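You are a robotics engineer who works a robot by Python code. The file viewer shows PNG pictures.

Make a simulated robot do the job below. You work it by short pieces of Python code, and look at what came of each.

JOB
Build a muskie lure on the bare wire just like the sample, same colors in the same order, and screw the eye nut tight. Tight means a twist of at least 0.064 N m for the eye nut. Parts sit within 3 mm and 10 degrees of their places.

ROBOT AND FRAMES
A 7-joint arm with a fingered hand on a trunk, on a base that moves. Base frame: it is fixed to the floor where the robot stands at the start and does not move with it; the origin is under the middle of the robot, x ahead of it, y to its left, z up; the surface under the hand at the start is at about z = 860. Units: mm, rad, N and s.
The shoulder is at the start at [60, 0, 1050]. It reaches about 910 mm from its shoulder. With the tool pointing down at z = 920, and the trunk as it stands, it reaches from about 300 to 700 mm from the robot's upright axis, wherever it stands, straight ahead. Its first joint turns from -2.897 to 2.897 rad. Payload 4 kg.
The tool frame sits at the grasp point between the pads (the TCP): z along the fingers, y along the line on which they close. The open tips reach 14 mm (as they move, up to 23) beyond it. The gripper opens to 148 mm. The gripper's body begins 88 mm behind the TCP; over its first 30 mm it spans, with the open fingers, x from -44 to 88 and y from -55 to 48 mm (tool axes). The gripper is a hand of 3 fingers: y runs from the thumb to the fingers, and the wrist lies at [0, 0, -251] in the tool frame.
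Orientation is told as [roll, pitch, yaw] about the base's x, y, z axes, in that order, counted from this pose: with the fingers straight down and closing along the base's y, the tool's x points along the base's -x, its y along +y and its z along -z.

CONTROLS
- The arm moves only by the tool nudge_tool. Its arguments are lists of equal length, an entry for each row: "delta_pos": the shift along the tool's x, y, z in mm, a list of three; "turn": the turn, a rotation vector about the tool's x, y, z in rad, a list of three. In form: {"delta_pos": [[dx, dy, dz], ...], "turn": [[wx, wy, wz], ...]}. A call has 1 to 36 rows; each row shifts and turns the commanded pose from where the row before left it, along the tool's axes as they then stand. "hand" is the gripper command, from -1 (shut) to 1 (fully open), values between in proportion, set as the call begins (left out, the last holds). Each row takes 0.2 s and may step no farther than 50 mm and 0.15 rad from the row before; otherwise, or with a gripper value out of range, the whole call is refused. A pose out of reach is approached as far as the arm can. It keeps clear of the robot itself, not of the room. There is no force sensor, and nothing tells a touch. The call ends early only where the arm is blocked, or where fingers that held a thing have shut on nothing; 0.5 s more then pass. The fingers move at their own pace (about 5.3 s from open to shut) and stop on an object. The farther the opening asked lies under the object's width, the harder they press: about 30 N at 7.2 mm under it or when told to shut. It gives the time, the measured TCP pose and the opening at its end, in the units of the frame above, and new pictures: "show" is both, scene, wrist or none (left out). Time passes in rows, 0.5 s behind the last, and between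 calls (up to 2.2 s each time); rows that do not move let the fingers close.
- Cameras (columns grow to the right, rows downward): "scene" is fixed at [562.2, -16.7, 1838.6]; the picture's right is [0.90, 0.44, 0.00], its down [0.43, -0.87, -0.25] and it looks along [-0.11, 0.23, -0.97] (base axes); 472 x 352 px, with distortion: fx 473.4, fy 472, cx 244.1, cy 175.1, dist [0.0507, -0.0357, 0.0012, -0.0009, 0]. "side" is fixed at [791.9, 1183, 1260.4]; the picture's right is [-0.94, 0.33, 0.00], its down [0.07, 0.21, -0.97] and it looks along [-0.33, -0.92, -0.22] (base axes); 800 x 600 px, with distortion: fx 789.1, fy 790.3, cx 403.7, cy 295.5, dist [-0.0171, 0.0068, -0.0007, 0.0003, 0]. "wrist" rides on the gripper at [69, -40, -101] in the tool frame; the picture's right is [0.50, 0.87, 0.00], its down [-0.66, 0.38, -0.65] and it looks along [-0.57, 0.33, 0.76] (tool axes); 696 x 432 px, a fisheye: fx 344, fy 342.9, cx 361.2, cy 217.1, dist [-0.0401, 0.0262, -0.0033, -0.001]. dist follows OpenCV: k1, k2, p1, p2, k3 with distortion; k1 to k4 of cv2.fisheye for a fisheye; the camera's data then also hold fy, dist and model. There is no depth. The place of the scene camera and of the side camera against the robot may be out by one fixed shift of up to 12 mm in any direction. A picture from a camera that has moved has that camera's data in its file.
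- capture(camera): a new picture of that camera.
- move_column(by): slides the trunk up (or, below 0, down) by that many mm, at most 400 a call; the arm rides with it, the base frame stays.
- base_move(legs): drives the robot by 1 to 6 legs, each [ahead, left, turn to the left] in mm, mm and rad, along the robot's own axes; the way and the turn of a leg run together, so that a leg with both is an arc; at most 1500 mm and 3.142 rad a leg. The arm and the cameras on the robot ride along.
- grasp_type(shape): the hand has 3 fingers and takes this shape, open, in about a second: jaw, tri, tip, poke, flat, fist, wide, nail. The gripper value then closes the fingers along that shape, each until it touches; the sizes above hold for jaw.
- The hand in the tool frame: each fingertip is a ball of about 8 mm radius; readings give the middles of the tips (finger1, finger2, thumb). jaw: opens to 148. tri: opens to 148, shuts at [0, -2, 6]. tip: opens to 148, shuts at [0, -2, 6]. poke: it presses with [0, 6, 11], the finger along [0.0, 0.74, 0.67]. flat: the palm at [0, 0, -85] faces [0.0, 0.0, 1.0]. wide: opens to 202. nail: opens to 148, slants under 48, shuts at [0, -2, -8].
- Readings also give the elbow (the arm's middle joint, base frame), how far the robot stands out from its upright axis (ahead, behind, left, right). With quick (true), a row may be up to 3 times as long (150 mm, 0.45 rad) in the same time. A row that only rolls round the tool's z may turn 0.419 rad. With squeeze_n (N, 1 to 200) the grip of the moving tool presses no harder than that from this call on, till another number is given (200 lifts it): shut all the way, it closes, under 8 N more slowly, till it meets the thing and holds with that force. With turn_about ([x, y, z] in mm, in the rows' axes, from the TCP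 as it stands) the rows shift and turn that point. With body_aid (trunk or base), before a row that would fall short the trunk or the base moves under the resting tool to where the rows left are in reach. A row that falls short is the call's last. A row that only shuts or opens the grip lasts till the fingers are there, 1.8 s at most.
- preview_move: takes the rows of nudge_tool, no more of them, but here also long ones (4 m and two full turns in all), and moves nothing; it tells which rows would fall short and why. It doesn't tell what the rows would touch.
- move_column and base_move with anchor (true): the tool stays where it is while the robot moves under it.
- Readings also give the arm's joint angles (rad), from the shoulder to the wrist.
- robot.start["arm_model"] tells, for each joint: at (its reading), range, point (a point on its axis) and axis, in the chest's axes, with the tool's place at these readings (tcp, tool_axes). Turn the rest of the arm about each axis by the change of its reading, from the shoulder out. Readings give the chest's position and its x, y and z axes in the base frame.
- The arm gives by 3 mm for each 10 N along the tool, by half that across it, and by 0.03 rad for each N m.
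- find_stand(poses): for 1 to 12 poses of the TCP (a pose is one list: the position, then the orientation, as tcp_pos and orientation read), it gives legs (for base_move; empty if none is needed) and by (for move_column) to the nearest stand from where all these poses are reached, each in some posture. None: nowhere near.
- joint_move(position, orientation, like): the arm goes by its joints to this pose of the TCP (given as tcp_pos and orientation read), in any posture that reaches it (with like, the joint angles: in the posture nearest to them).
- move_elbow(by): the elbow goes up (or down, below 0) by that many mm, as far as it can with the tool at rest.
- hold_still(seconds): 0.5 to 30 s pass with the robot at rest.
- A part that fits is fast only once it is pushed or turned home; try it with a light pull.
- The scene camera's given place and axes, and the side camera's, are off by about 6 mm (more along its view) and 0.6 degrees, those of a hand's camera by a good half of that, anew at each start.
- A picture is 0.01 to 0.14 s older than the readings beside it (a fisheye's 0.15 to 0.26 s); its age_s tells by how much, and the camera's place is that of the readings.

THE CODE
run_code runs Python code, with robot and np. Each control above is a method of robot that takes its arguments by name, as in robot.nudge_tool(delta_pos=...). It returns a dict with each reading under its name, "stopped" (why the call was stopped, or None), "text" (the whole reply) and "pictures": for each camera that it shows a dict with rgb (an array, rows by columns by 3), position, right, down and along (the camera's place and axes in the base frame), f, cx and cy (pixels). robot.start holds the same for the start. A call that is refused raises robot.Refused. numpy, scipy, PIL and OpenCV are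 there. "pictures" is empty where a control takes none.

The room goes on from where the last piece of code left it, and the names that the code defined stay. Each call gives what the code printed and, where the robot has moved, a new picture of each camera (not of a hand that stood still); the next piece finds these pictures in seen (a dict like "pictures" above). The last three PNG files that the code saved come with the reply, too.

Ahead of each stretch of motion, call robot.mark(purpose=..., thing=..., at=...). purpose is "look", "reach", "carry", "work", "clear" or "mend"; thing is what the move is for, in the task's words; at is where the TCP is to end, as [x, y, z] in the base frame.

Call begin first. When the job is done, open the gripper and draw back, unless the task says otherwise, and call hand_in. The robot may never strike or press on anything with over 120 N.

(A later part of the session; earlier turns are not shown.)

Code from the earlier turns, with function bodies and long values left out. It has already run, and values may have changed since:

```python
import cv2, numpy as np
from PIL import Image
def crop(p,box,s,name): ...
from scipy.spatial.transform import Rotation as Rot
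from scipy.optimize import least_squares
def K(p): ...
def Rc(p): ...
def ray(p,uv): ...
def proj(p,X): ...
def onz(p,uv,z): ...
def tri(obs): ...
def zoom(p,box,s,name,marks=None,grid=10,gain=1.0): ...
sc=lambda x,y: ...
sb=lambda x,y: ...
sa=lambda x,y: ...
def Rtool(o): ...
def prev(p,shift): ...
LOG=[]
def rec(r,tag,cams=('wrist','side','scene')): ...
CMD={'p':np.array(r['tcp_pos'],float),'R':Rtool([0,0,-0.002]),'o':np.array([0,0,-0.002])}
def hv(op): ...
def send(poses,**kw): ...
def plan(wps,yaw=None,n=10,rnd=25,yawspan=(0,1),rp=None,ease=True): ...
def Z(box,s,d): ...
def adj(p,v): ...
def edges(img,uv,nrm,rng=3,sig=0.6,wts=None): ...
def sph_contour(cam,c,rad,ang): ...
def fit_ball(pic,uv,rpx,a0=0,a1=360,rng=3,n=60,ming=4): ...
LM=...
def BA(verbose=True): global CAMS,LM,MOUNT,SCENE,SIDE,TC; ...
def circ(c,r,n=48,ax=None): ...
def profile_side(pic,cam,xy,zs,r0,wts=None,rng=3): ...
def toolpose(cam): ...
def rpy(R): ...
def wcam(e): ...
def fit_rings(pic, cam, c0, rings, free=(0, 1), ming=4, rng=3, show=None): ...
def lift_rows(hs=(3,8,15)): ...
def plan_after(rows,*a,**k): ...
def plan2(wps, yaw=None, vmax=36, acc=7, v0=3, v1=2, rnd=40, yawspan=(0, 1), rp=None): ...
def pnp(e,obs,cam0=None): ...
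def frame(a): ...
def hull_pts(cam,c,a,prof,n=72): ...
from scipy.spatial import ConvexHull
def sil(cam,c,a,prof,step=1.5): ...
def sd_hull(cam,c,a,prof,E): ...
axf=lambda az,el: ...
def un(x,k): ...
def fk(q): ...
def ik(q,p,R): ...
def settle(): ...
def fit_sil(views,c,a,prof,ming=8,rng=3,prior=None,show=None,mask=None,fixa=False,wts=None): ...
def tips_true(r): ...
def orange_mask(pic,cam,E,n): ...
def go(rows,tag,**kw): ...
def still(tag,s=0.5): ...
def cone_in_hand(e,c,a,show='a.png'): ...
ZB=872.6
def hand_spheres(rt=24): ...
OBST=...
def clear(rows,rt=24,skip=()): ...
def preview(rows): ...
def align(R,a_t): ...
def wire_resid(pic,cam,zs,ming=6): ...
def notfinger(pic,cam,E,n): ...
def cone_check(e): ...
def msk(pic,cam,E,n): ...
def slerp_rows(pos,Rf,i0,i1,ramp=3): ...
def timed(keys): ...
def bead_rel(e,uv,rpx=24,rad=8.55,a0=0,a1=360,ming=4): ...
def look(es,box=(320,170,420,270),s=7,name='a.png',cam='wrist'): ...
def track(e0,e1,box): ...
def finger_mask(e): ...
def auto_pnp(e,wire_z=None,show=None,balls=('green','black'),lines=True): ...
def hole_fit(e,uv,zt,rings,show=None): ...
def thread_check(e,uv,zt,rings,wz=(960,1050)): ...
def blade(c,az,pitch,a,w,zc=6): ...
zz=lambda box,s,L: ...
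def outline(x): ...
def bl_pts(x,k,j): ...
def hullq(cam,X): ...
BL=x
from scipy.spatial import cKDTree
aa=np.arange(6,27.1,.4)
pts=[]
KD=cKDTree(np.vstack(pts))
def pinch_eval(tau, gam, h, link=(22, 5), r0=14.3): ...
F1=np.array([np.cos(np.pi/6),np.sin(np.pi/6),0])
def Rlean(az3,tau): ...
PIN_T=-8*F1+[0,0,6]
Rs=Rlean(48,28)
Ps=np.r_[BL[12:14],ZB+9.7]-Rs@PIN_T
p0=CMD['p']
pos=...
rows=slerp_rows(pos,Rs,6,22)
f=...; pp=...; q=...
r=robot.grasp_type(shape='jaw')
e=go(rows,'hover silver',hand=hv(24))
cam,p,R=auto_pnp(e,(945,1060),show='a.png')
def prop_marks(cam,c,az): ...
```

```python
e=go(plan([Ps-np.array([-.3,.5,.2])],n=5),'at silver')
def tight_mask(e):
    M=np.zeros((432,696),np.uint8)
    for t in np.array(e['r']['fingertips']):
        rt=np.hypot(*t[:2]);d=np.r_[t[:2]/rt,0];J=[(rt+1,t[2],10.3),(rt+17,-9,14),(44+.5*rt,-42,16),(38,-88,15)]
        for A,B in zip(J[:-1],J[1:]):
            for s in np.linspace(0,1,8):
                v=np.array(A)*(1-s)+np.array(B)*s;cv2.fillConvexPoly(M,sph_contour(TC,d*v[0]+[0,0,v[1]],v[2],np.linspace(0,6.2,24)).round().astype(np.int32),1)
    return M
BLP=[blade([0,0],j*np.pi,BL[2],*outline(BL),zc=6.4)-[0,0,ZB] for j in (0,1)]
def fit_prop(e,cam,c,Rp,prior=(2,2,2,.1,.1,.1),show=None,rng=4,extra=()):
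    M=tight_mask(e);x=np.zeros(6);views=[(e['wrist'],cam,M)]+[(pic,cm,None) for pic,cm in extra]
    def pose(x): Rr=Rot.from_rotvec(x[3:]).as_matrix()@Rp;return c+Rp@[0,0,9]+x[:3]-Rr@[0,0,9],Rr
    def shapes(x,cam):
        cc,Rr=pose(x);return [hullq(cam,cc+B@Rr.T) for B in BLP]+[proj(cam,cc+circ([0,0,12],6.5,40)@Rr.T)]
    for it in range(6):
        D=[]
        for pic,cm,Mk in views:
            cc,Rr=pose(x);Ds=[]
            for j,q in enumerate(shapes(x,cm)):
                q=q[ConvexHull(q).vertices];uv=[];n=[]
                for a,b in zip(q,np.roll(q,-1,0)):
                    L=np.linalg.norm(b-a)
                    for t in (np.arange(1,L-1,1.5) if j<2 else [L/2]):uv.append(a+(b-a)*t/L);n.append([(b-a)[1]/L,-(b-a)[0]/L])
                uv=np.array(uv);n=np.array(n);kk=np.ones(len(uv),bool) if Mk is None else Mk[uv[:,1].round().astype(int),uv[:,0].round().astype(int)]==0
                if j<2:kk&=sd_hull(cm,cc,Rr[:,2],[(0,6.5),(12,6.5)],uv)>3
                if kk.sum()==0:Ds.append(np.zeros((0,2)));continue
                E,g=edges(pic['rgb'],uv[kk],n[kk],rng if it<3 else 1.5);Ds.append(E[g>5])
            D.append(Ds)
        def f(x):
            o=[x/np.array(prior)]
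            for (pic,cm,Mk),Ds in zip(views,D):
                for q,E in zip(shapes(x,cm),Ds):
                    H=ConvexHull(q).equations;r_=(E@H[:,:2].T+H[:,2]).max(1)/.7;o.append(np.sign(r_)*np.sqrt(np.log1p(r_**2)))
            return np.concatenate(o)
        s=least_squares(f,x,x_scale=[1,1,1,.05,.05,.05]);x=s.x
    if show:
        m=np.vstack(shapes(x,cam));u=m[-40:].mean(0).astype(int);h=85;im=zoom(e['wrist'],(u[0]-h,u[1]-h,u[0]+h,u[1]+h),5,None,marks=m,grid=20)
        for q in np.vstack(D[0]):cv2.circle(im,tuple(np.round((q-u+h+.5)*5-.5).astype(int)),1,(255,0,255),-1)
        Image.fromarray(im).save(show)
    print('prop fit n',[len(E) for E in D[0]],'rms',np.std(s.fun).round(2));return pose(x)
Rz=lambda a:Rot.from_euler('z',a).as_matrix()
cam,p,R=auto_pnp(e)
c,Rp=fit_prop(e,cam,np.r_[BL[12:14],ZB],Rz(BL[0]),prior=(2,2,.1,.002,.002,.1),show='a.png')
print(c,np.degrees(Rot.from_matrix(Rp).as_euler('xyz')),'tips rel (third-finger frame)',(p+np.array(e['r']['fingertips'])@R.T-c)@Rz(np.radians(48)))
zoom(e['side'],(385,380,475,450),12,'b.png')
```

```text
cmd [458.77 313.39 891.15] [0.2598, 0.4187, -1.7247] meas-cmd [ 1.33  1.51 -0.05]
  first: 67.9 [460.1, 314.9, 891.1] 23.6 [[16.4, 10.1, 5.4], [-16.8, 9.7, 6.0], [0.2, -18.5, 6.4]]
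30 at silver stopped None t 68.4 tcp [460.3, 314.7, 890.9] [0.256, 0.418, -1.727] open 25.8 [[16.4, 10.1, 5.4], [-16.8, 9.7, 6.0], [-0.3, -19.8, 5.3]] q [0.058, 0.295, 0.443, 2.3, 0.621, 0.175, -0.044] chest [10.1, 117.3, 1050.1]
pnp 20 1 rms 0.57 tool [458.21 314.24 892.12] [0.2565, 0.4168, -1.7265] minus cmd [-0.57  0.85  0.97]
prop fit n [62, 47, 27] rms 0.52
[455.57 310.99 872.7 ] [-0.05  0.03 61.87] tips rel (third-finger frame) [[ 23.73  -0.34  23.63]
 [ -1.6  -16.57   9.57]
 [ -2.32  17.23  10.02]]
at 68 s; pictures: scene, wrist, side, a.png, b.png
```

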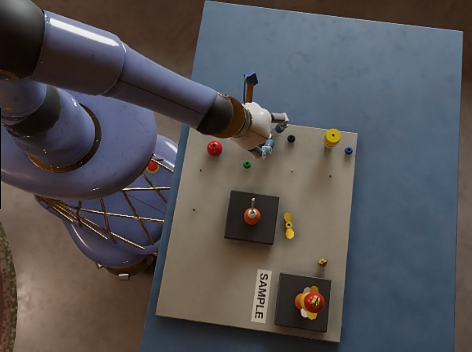

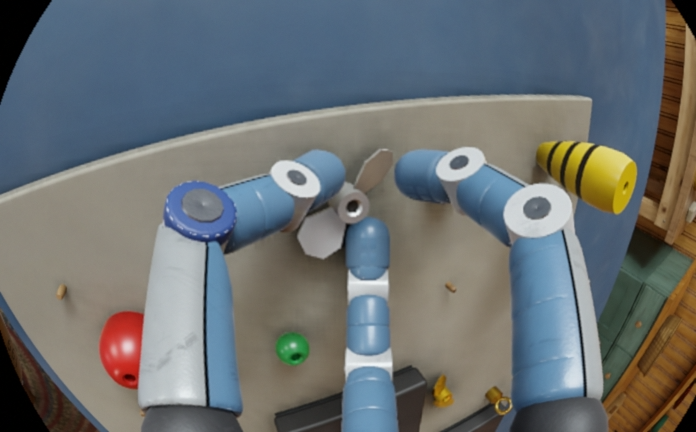

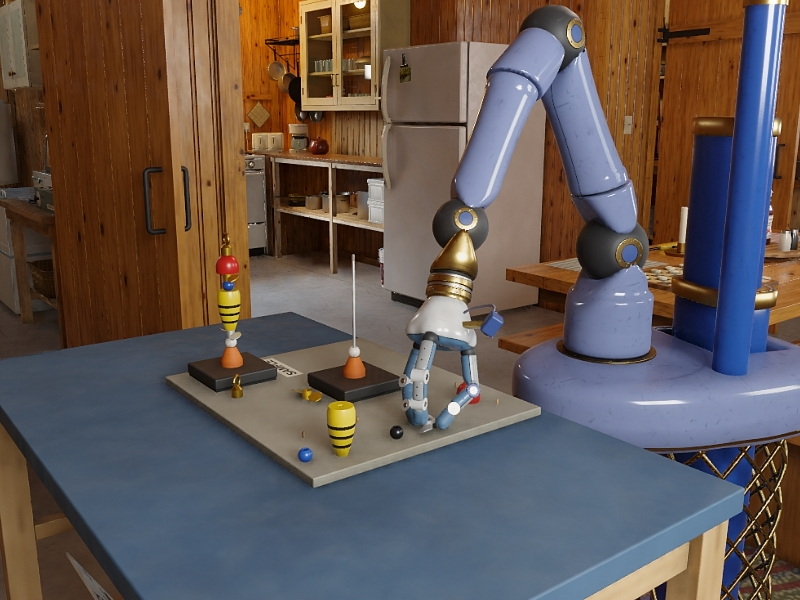

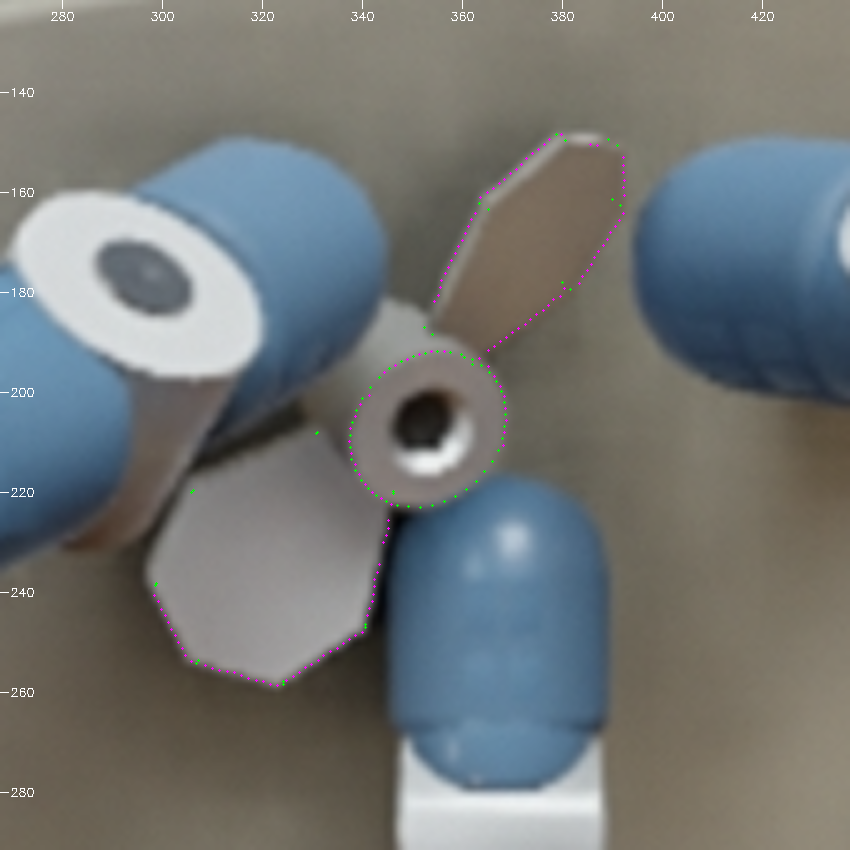

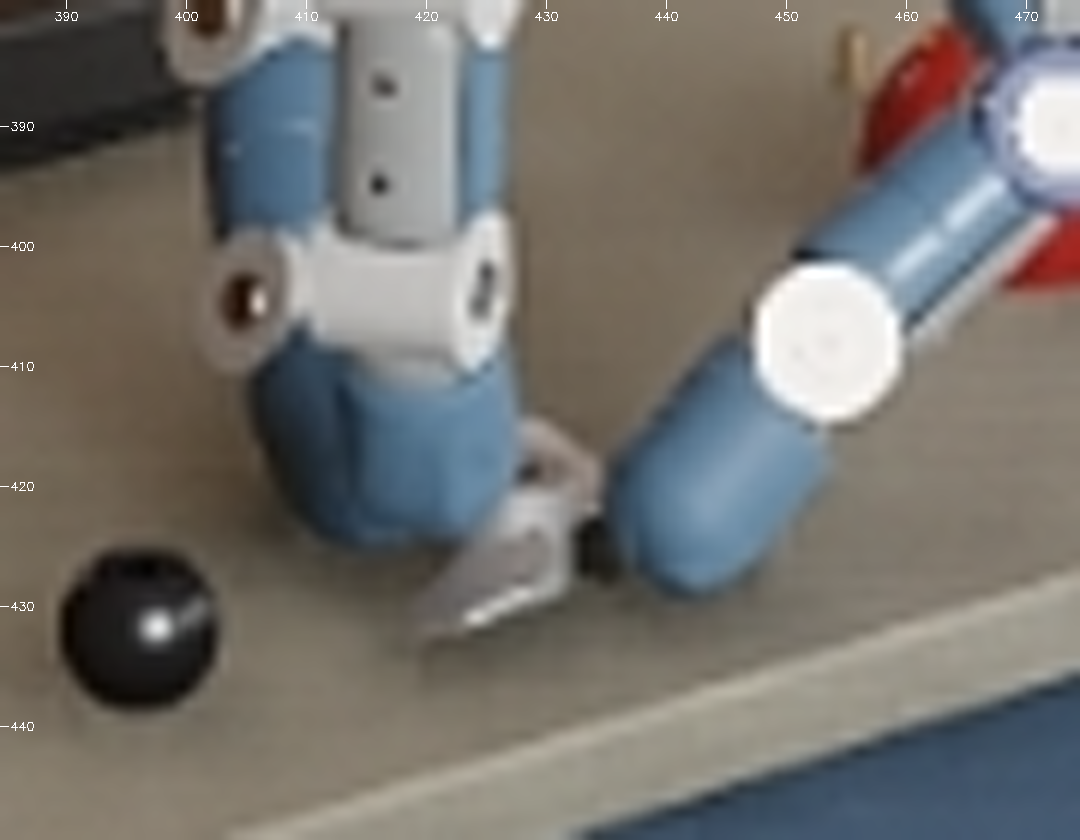

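```python
print(fk(e['r']['joint angles'])[0],fk(LOG[29]['r']['joint angles'])[0])
pc,pR=R.T@(c-p),R.T@Rp
q=CMD['p']+[0.15,0.15,-0.9]
e=go([(q,CMD['o'])]*3,'grip silver',hand=-1,squeeze_n=4)
def prop_in_hand(e,pc,pR,show='a.png'):
    pc,pR=fit_prop(e,TC,pc,pR,show=show);R=CMD['R']
    print('in tool',pc,'axis world',(R@pR[:,2]).round(3).tolist(),'az',np.degrees(np.arctan2(*(R@pR[:,0])[[1,0]])).round(1),'tips in prop',np.round((np.array(e['r']['fingertips'])-pc)@pR@Rz(np.radians(-13)),1).tolist());return pc,pR
pc,pR=prop_in_hand(e,pc,pR)
zoom(e['side'],(385,380,475,450),12,'b.png')
```

```text
[458.46 315.73 891.4 ] [458.53 316.84 913.42]
cmd [458.92 313.54 890.25] [0.2598, 0.4187, -1.7247] meas-cmd [1.68 0.36 0.85]
  first: 70.3 [460.6, 313.9, 891.1] 10.4 [[5.0, 3.1, 4.7], [-11.0, 8.0, 6.6], [0.0, -13.5, 6.6]]
31 grip silver stopped None t 70.8 tcp [460.6, 313.9, 891.3] [0.256, 0.418, -1.727] open 9.9 [[5.0, 3.1, 4.7], [-11.0, 8.0, 6.6], [0.0, -13.5, 6.6]] q [0.063, 0.297, 0.447, 2.3, 0.621, 0.175, -0.047] chest [10.1, 117.3, 1050.1]
prop fit n [3, 35, 0] rms 0.67
in tool [-9.44 -4.37 12.79] axis world [0.091, 0.04, 0.995] az 60.2 tips in prop [[9.1, 1.5, 15.6], [0.8, -11.2, 8.3], [-0.5, 12.9, 6.6]]
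at 71 s; pictures: scene, wrist, side, a.png, b.png
```

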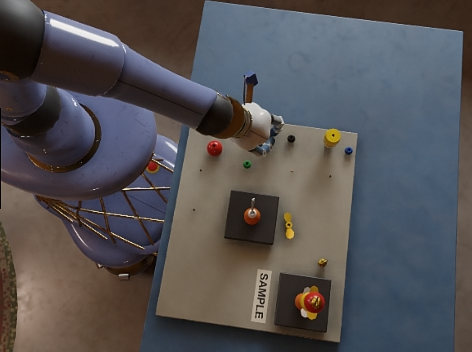

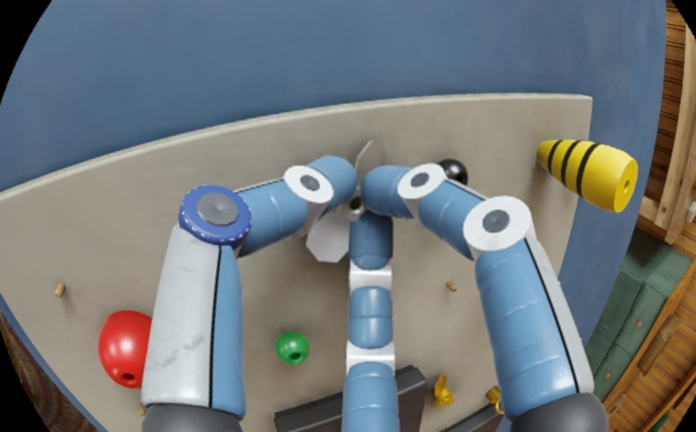

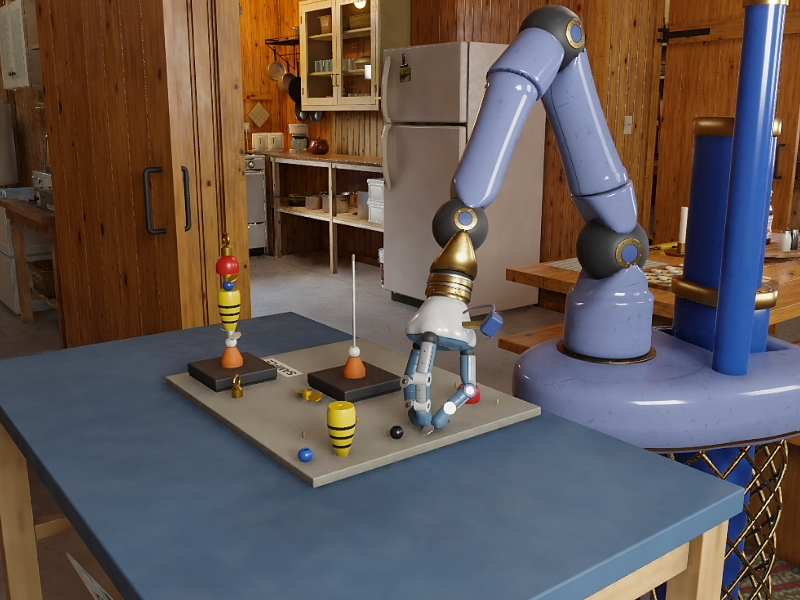

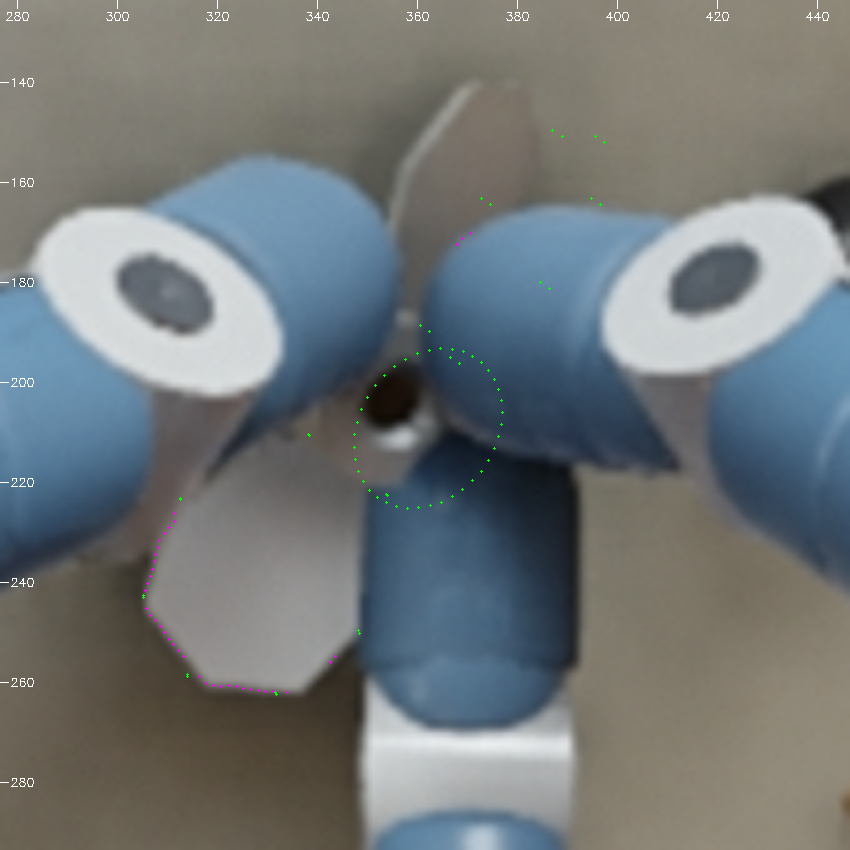

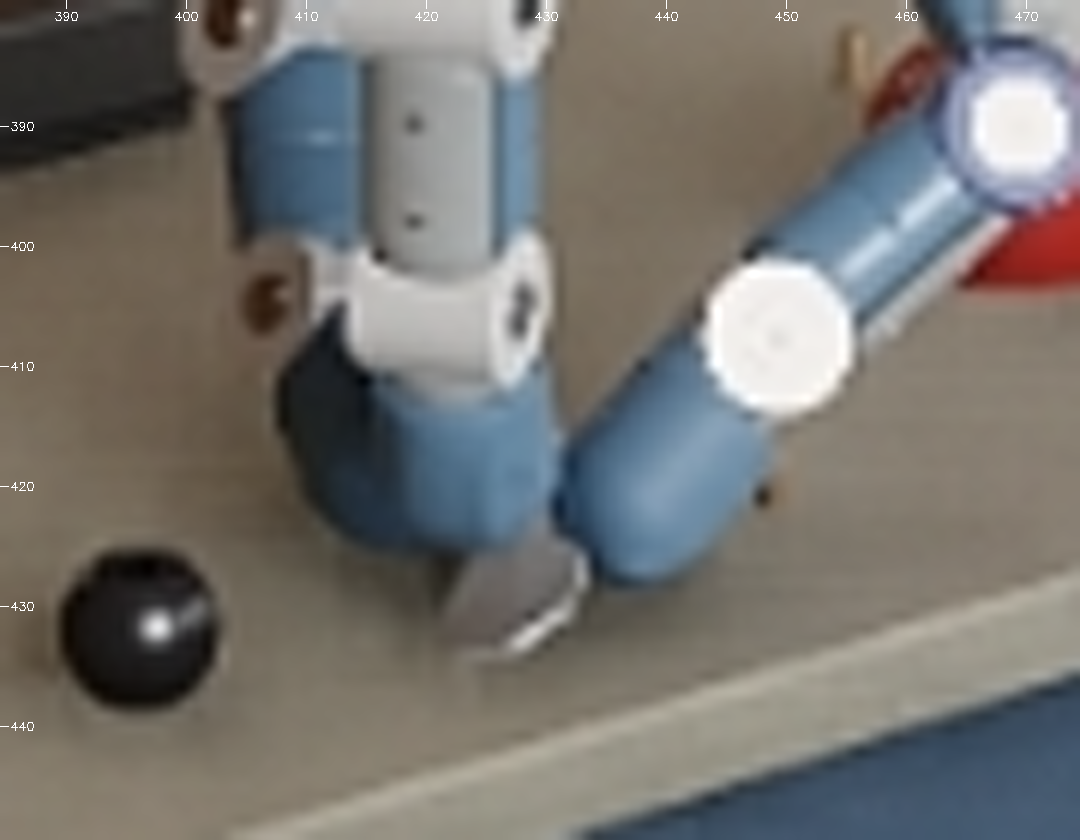

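```python
pc0,pR0=R.T@(c-p),R.T@Rp
u0=np.array([277,124])
old=[np.array(v)/5+[268,122] for v in [(556,133),(625,150),(425,430),(366,630),(277,685),(188,661),(144,570)]]
cand=np.vstack(BLP+[[[0,0,12]]]);pr=proj(TC,pc0+cand@pR0.T);idx=[np.linalg.norm(pr-o,axis=1).argmin() for o in old];print(idx,[np.round(pr[i]-o,1).tolist() for i,o in zip(idx,old)])
new=np.array([(470,84),(525,90),(392,408),(360,630),(302,694),(205,686),(142,592)])/5+u0+(pr[idx]-old)
s=least_squares(lambda x:np.r_[(proj(TC,pc0+x[:3]+cand[idx]@(pR0@Rot.from_rotvec(x[3:]).as_matrix()).T)-new).ravel(),x[:3]/3],np.zeros(6));print(s.x,s.fun)
pc,pR=prop_in_hand(e,pc0+s.x[:3],pR0@Rot.from_rotvec(s.x[3:]).as_matrix())
cam,p,R=auto_pnp(e);print(p+R@pc)
m=np.vstack([proj(SIDE,p+(pc+B@pR.T)@R.T) for B in BLP+[circ([0,0,0],6.5,20)]])
zoom(e['side'],(400,400,460,445),16,'b.png',marks=m)
```

```text
[np.int64(2), np.int64(3), np.int64(16), np.int64(9), np.int64(10), np.int64(11), np.int64(13)] [[0.4, 0.5], [-2.8, -2.0], [0.3, -0.4], [-0.7, -1.3], [0.8, -0.9], [1.4, -0.2], [1.9, 2.4]]
[ 1.11 -0.57 -1.64  0.02  0.12  0.16] [-1.24  0.29  1.36  0.67  0.09 -0.29  2.29 -2.02 -1.59 -0.51 -0.8  -0.2  -0.1   2.08  0.37 -0.19 -0.55]
prop fit n [31, 39, 1] rms 0.51
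in tool [-9.31 -6.91 12.83] axis world [0.03, 0.119, 0.992] az 70.7 tips in prop [[9.3, -4.1, 16.4], [-0.9, -14.3, 7.7], [2.1, 9.7, 8.4]]
pnp 21 1 rms 0.61 tool [458.5  313.31 891.7 ] [0.2558, 0.4158, -1.7264] minus cmd [-0.42 -0.23  1.45]
[454.67 311.08 874.99]
at 71 s; pictures: a.png, b.png
```

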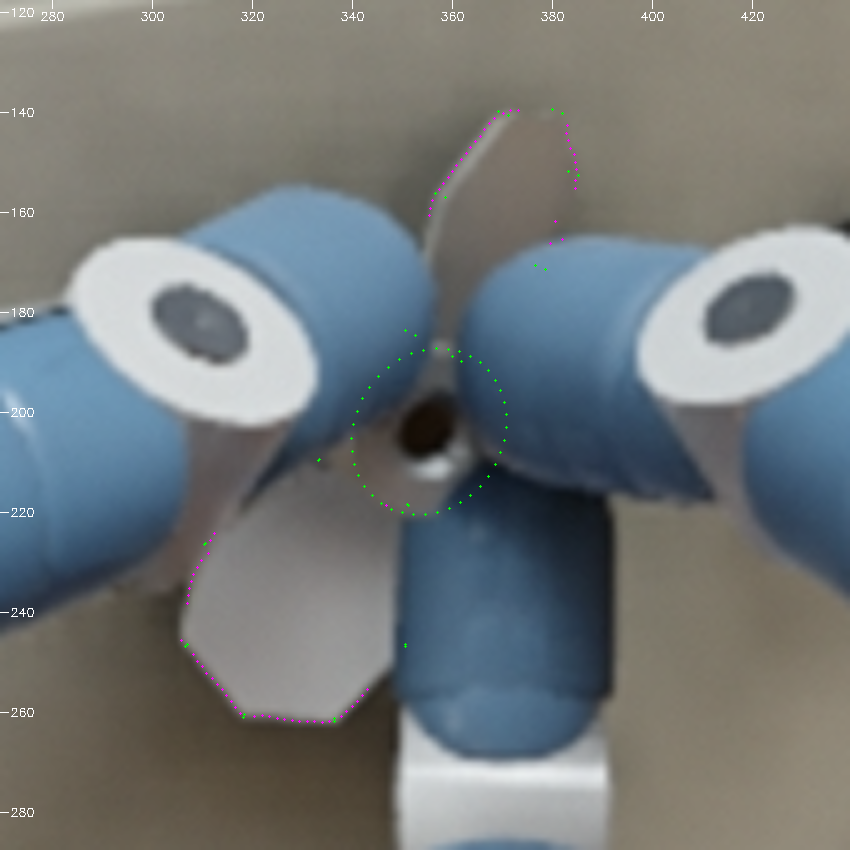

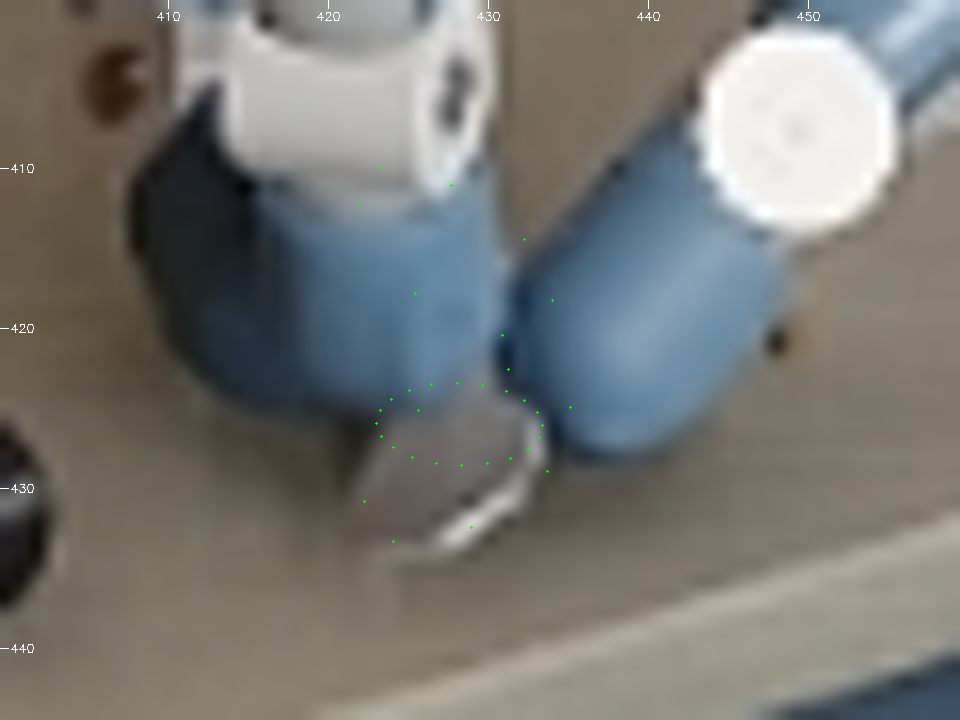

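```python
robot.mark(purpose='carry',thing='silver propeller',at=[502,142,1040])
eg=e;p0=CMD['p'].copy()
e1=go([(p0+[0,0,h],CMD['o']) for h in (2,5)],'test lift silver')
e=still('wait',.5)
def prop_in_hand(e,pc,pR,show='a.png'):
    pc,pR=fit_prop(e,TC,pc,pR,show=show);R=CMD['R'];T=np.array(e['r']['fingertips'])
    h=pc+pR@[0,0,9];d=h-TC['position'];d/=np.linalg.norm(d);l=(T[1]-T[2]);s=((T[1]+T[2])/2-h)@l/(d@l);pc2=pc+s*d
    print('depth corr',round(s,2),'in tool',pc2,'axis world',(R@pR[:,2]).round(3).tolist(),'az',np.degrees(np.arctan2(*(R@pR[:,0])[[1,0]])).round(1),'tips in prop',np.round((T-pc2)@pR,1).tolist());return pc2,pR
pc,pR=prop_in_hand(e1,pc,pR);pc,pR=prop_in_hand(e,pc,pR)
look([eg,e1,e],(295,130,405,275),5,'b.png');look([eg,e1,e],(400,395,460,445),9,'c.png','side')
```

```text
cmd [458.92 313.54 895.25] [0.2598, 0.4187, -1.7247] meas-cmd [0.58 1.06 0.15]
  first: 71.7 [459.5, 314.6, 895.4] 9.0 [[3.7, 1.9, 4.3], [-12.3, 6.9, 5.5], [0.0, -13.5, 6.6]]
32 test lift silver stopped None t 72.2 tcp [459.5, 314.5, 895.2] [0.256, 0.418, -1.727] open 8.1 [[3.3, 2.5, 5.5], [-10.7, 7.1, 6.2], [0.0, -13.5, 6.6]] q [0.052, 0.283, 0.435, 2.299, 0.616, 0.188, -0.035] chest [10.1, 117.3, 1050.1]
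33 wait stopped None t 72.8 tcp [459.6, 314.4, 895.2] [0.256, 0.418, -1.727] open 8.0 [[3.3, 2.5, 5.5], [-10.7, 7.1, 6.2], [0.0, -13.5, 6.6]] q [0.052, 0.283, 0.435, 2.299, 0.616, 0.188, -0.035] chest [10.1, 117.3, 1050.1]
prop fit n [30, 30, 3] rms 0.41
depth corr 2.69 in tool [-11.58  -6.17  15.41] axis world [0.068, 0.15, 0.986] az 70.1 tips in prop [[6.9, -3.8, 18.3], [-4.0, -10.9, 11.2], [4.1, 10.8, 11.5]]
prop fit n [21, 32, 3] rms 0.41
depth corr 3.03 in tool [-11.75  -6.32  15.52] axis world [0.088, 0.162, 0.983] az 70.2 tips in prop [[6.6, -3.6, 18.7], [-4.1, -10.9, 11.5], [4.0, 10.9, 11.6]]
at 73 s; pictures: scene, wrist, side, a.png, b.png, c.png
```

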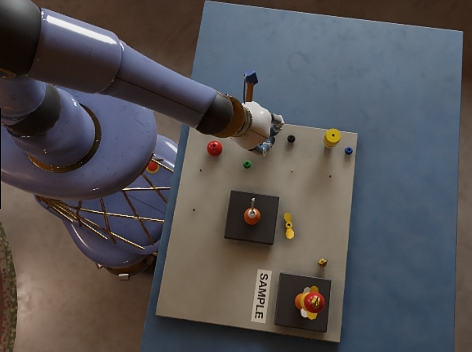

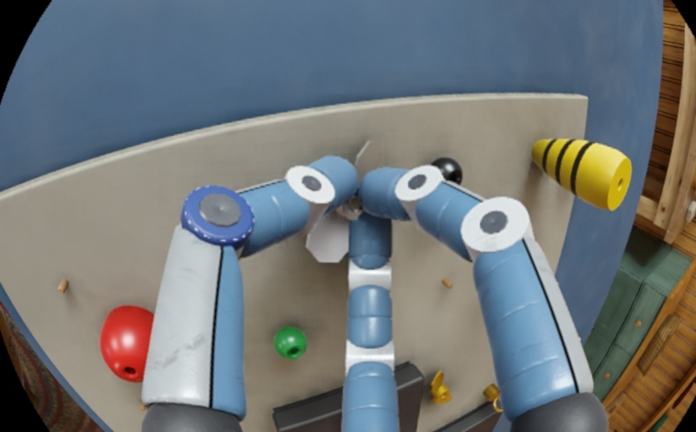

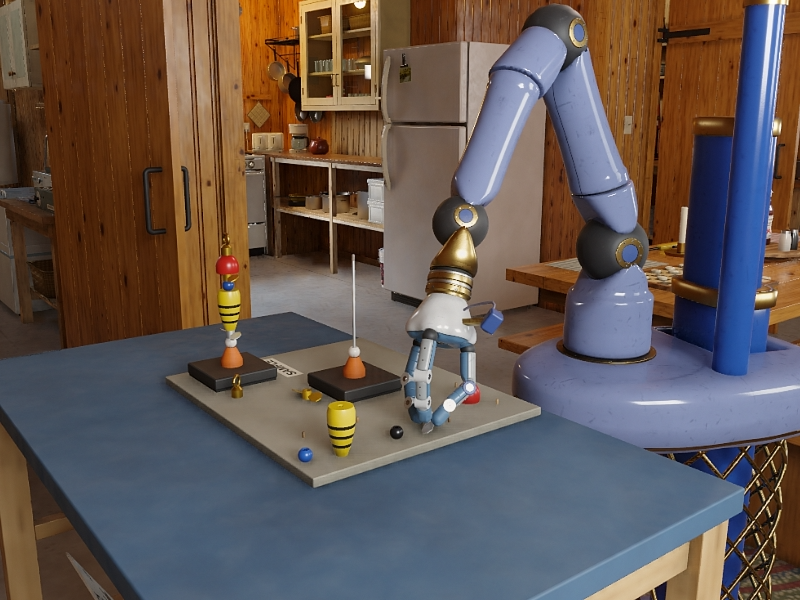

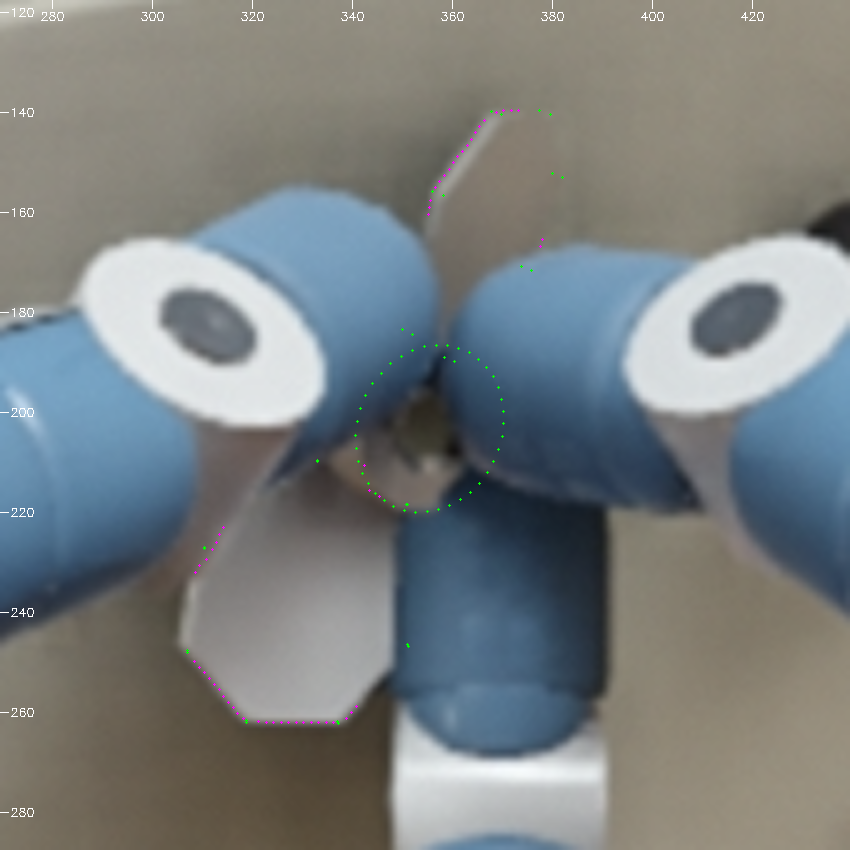

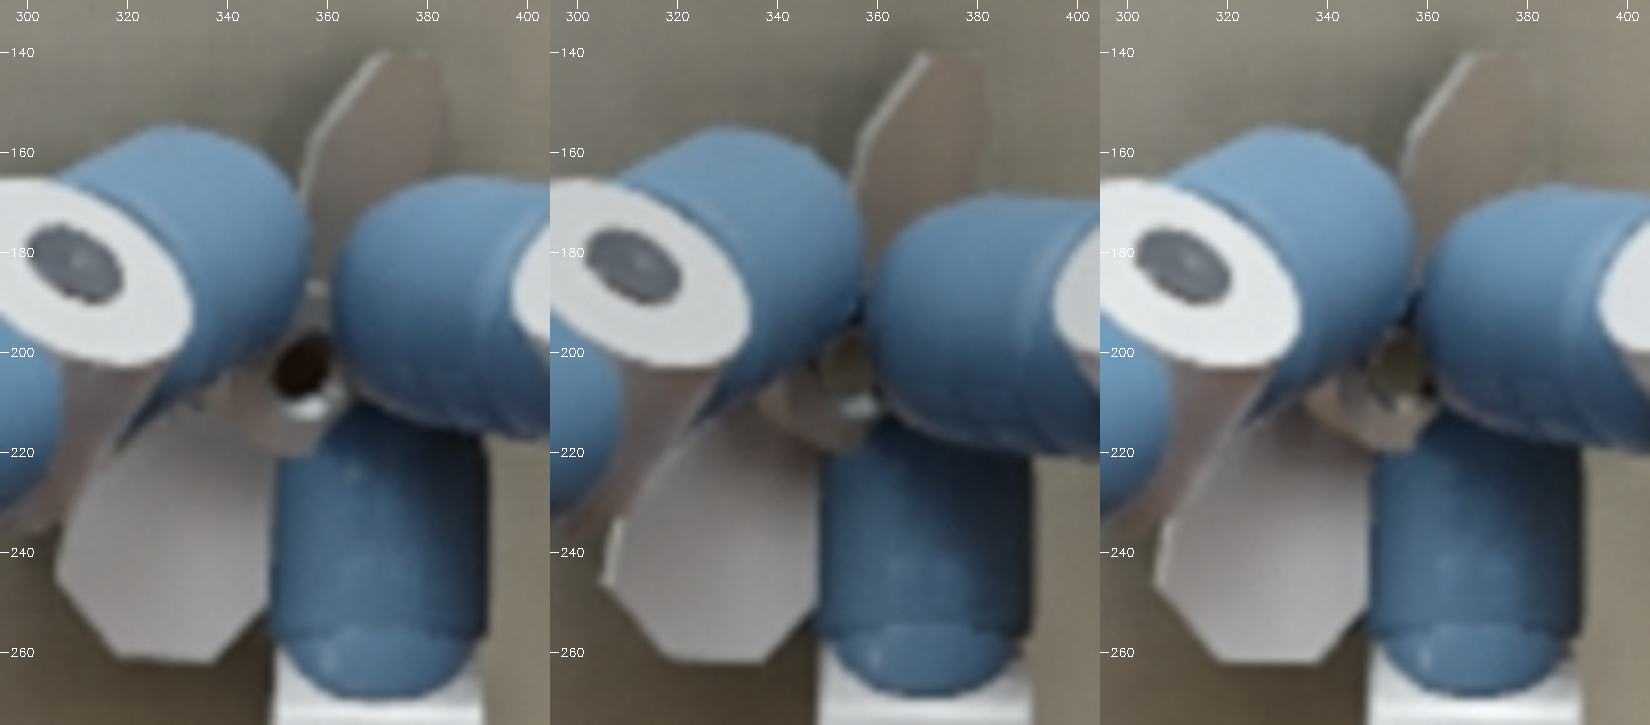

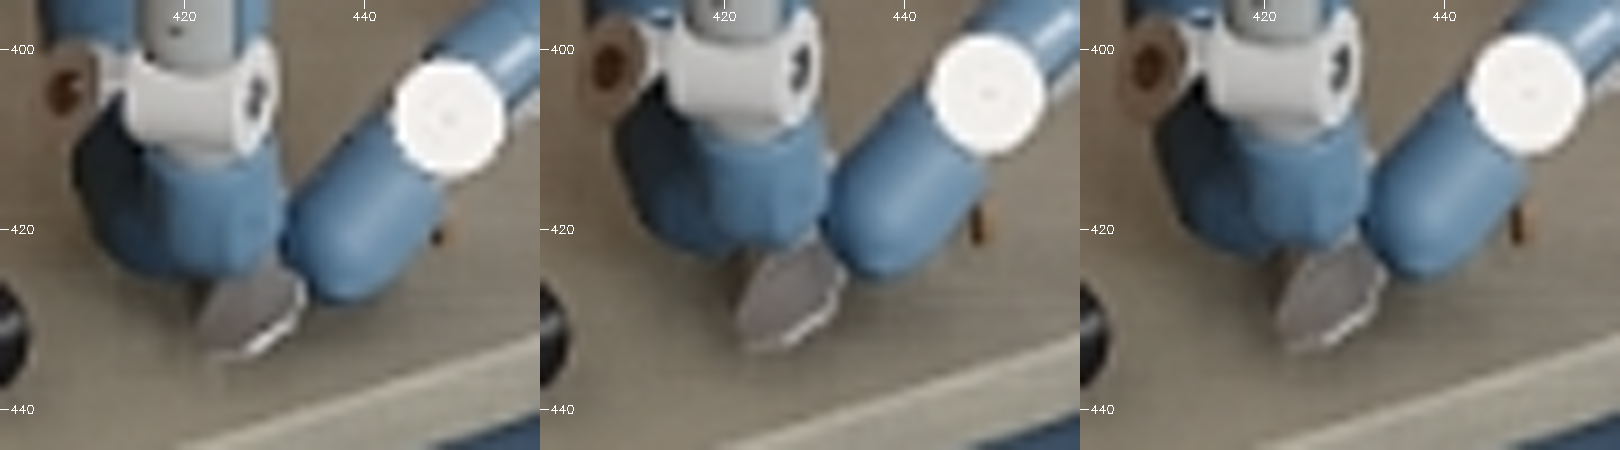

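```python
robot.mark(purpose='mend',thing='silver propeller',at=[460,316,888])
p0=CMD['p'].copy()
r=send([(p0+[0,0,-h],CMD['o']) for h in (1.5,2.7)])
e=go([(CMD['p'],CMD['o'])],'silver let go',hand=hv(25))
cam,p,R=auto_pnp(e)
c,Rp=fit_prop(e,cam,np.r_[(p+R@(pc+pR@[0,0,6]))[:2],ZB],Rz(np.radians(70)),prior=(2,2,.1,.002,.002,.1),show='a.png',rng=6)
print(c,np.degrees(Rot.from_matrix(Rp).as_euler('xyz')),'tips rel',(p+np.array(e['r']['fingertips'])@R.T-c)@Rp)
look([LOG[30],LOG[33],e],(400,395,460,445),9,'c.png','side')
```

```text
cmd [458.92 313.54 892.55] [0.2598, 0.4187, -1.7247] meas-cmd [1.28 0.66 1.05]
cmd [458.92 313.54 892.55] [0.2598, 0.4187, -1.7247] meas-cmd [1.18 0.76 1.05]
  first: 74.6 [460.1, 314.3, 893.6] 24.5 [[17.1, 9.1, 5.0], [-17.9, 10.6, 6.4], [-0.1, -20.8, 5.5]]
34 silver let go stopped None t 75.1 tcp [460.1, 314.3, 893.6] [0.255, 0.417, -1.725] open 24.5 [[16.9, 10.0, 6.2], [-18.0, 9.6, 6.4], [-0.1, -20.8, 5.5]] q [0.056, 0.291, 0.44, 2.299, 0.618, 0.18, -0.04] chest [10.1, 117.3, 1050.1]
pnp 20 1 rms 0.4 tool [458.58 313.99 893.36] [0.2561, 0.4158, -1.7259] minus cmd [-0.34  0.44  0.81]
prop fit n [58, 51, 30] rms 0.64
[455.25 311.57 872.68] [-0.02  0.03 70.56] tips rel [[ 22.01 -10.32  24.34]
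 [ -9.31 -15.8    9.96]
 [  4.07  16.83  10.96]]
at 75 s; pictures: scene, wrist, side, a.png, c.png
```

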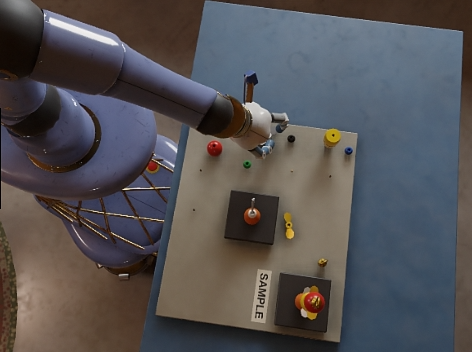

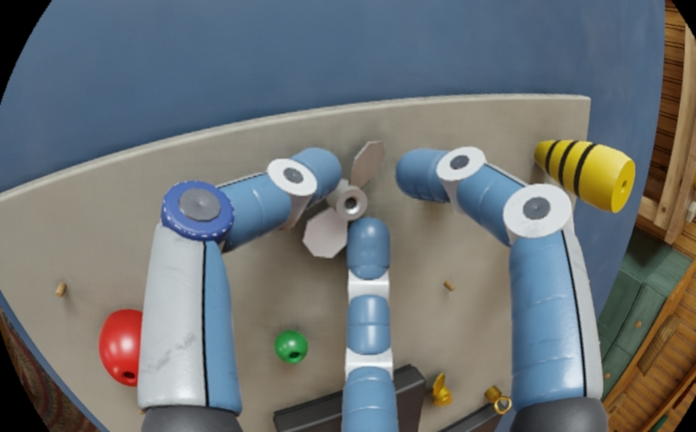

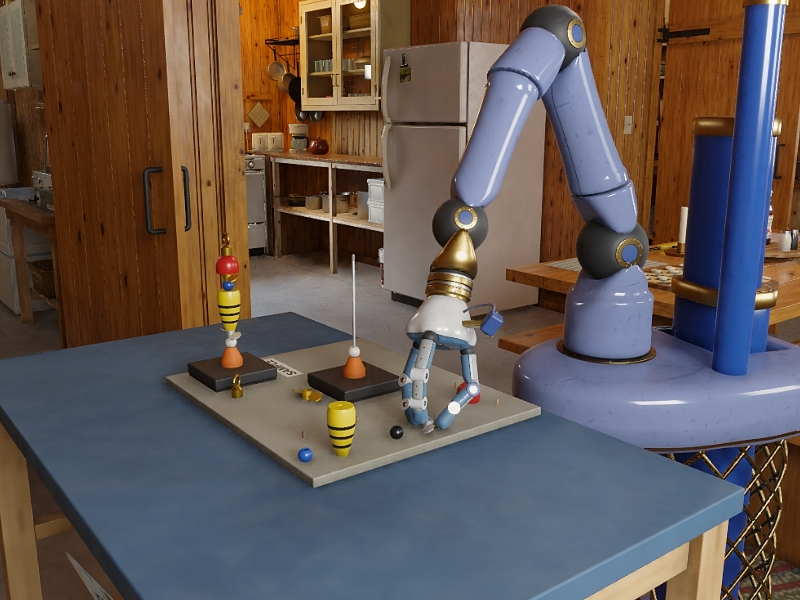

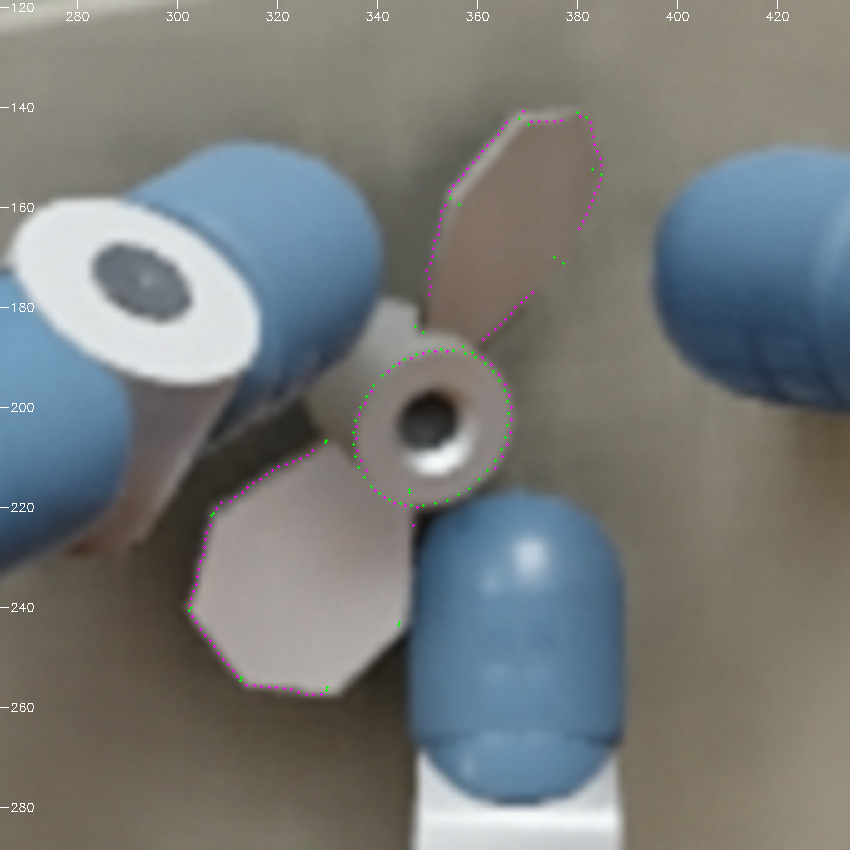

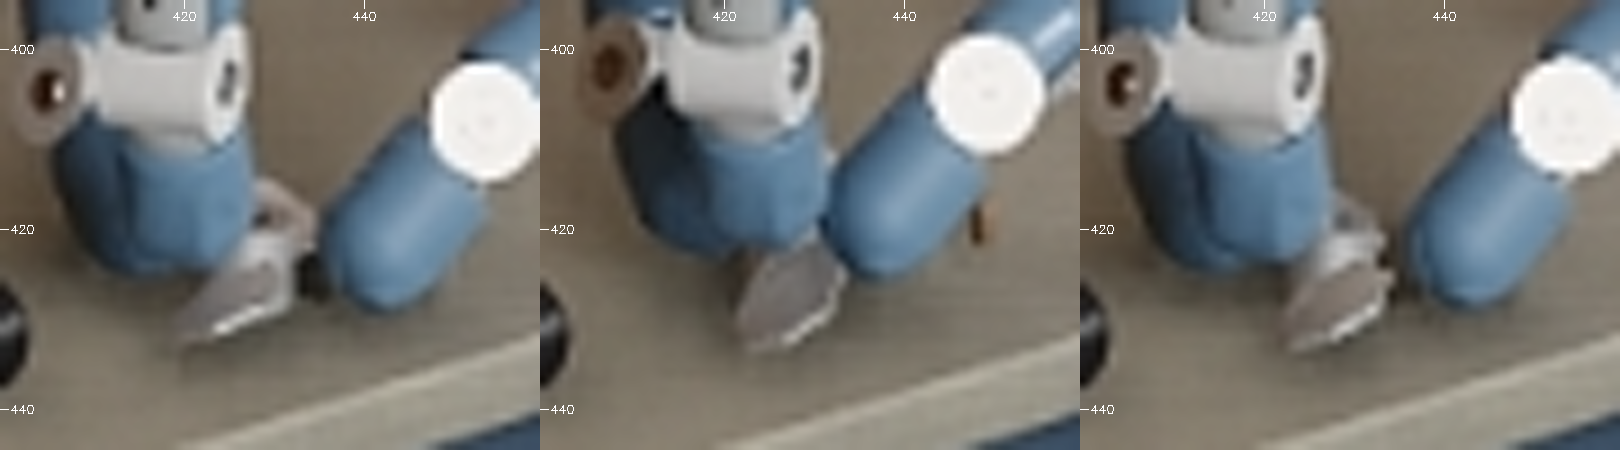

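```python
Rs=Rlean(47.5,8);f3=axf(np.radians(47.5),0)
Ps=np.r_[c[:2],ZB+9.0]-.8*f3-Rs@PIN_T-np.array([-.4,.4,.8])
a_=CMD['p']+CMD['R']@PIN_T;b_=Ps+Rs@PIN_T;w=Rot.from_matrix(Rs@CMD['R'].T).as_rotvec();rows=[]
for u,uz in zip((.12,.37,.63,.88,1),(0,0,.2,.6,1)):
    Ru=Rot.from_rotvec(w*u).as_matrix()@CMD['R'];rows.append((a_+(b_-a_)*[u,u,uz]-Ru@PIN_T,rpy(Ru)))
print(clear(rows,20))
e=go(rows,'at silver 2')
cam,p,R=auto_pnp(e)
c,Rp=fit_prop(e,cam,c,Rp,prior=(2,2,.1,.002,.002,.1),show='a.png')
print(c,np.degrees(Rot.from_matrix(Rp).as_euler('xyz')),'tips rel',(p+np.array(e['r']['fingertips'])@R.T-c)@Rz(np.radians(47.5)),fk(e['r']['joint angles'])[0])
look([LOG[30],e],(400,395,460,445),9,'c.png','side')
```

```text
{'wire': (104.5, 0), 'sample': (265.9, 0), 'sprop1': (254.6, 0), 'sprop2': (264.5, 0), 'yellow': (59.2, 4), 'red': (60.4, 0), 'green': (23.8, 0), 'black': (9.5, 4), 'blue': (119.2, 4), 'pA': (159.4, 0), 'pB': (108.9, 0), 'pC': (10.3, 0), 'pD': (54.1, 4), 'pE': (125.1, 4), 'pF': (74.3, 0), 'board': (-1.6, 4), 'stand': (60.7, 0)}
cmd [459.89 315.8  887.85] [0.0702, 0.1208, -1.7847] meas-cmd [1.61 0.1  0.95]
  first: 76.5 [461.5, 315.9, 888.8] 24.4 [[16.9, 10.0, 6.2], [-17.4, 9.8, 6.1], [-0.1, -20.3, 6.2]]
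35 at silver 2 stopped None t 77.0 tcp [461.5, 315.9, 888.8] [0.074, 0.114, -1.786] open 24.7 [[16.9, 10.0, 6.2], [-18.1, 10.6, 6.0], [-0.1, -20.3, 6.2]] q [-0.492, 0.386, -0.054, 2.009, 0.113, 0.621, 0.571] chest [9.9, 117.3, 1050.1]
pnp 21 1 rms 0.53 tool [460.47 314.81 888.93] [0.075, 0.114, -1.7851] minus cmd [ 0.58 -0.99  1.07]
prop fit n [55, 52, 31] rms 0.46
[455.22 311.69 872.85] [-0.06  0.16 71.46] tips rel [[ 26.15  -2.02  12.6 ]
 [ -3.63 -20.04   8.86]
 [ -3.43  15.72   8.41]] [460.74 316.48 887.82]
at 77 s; pictures: scene, wrist, side, a.png, c.png
```

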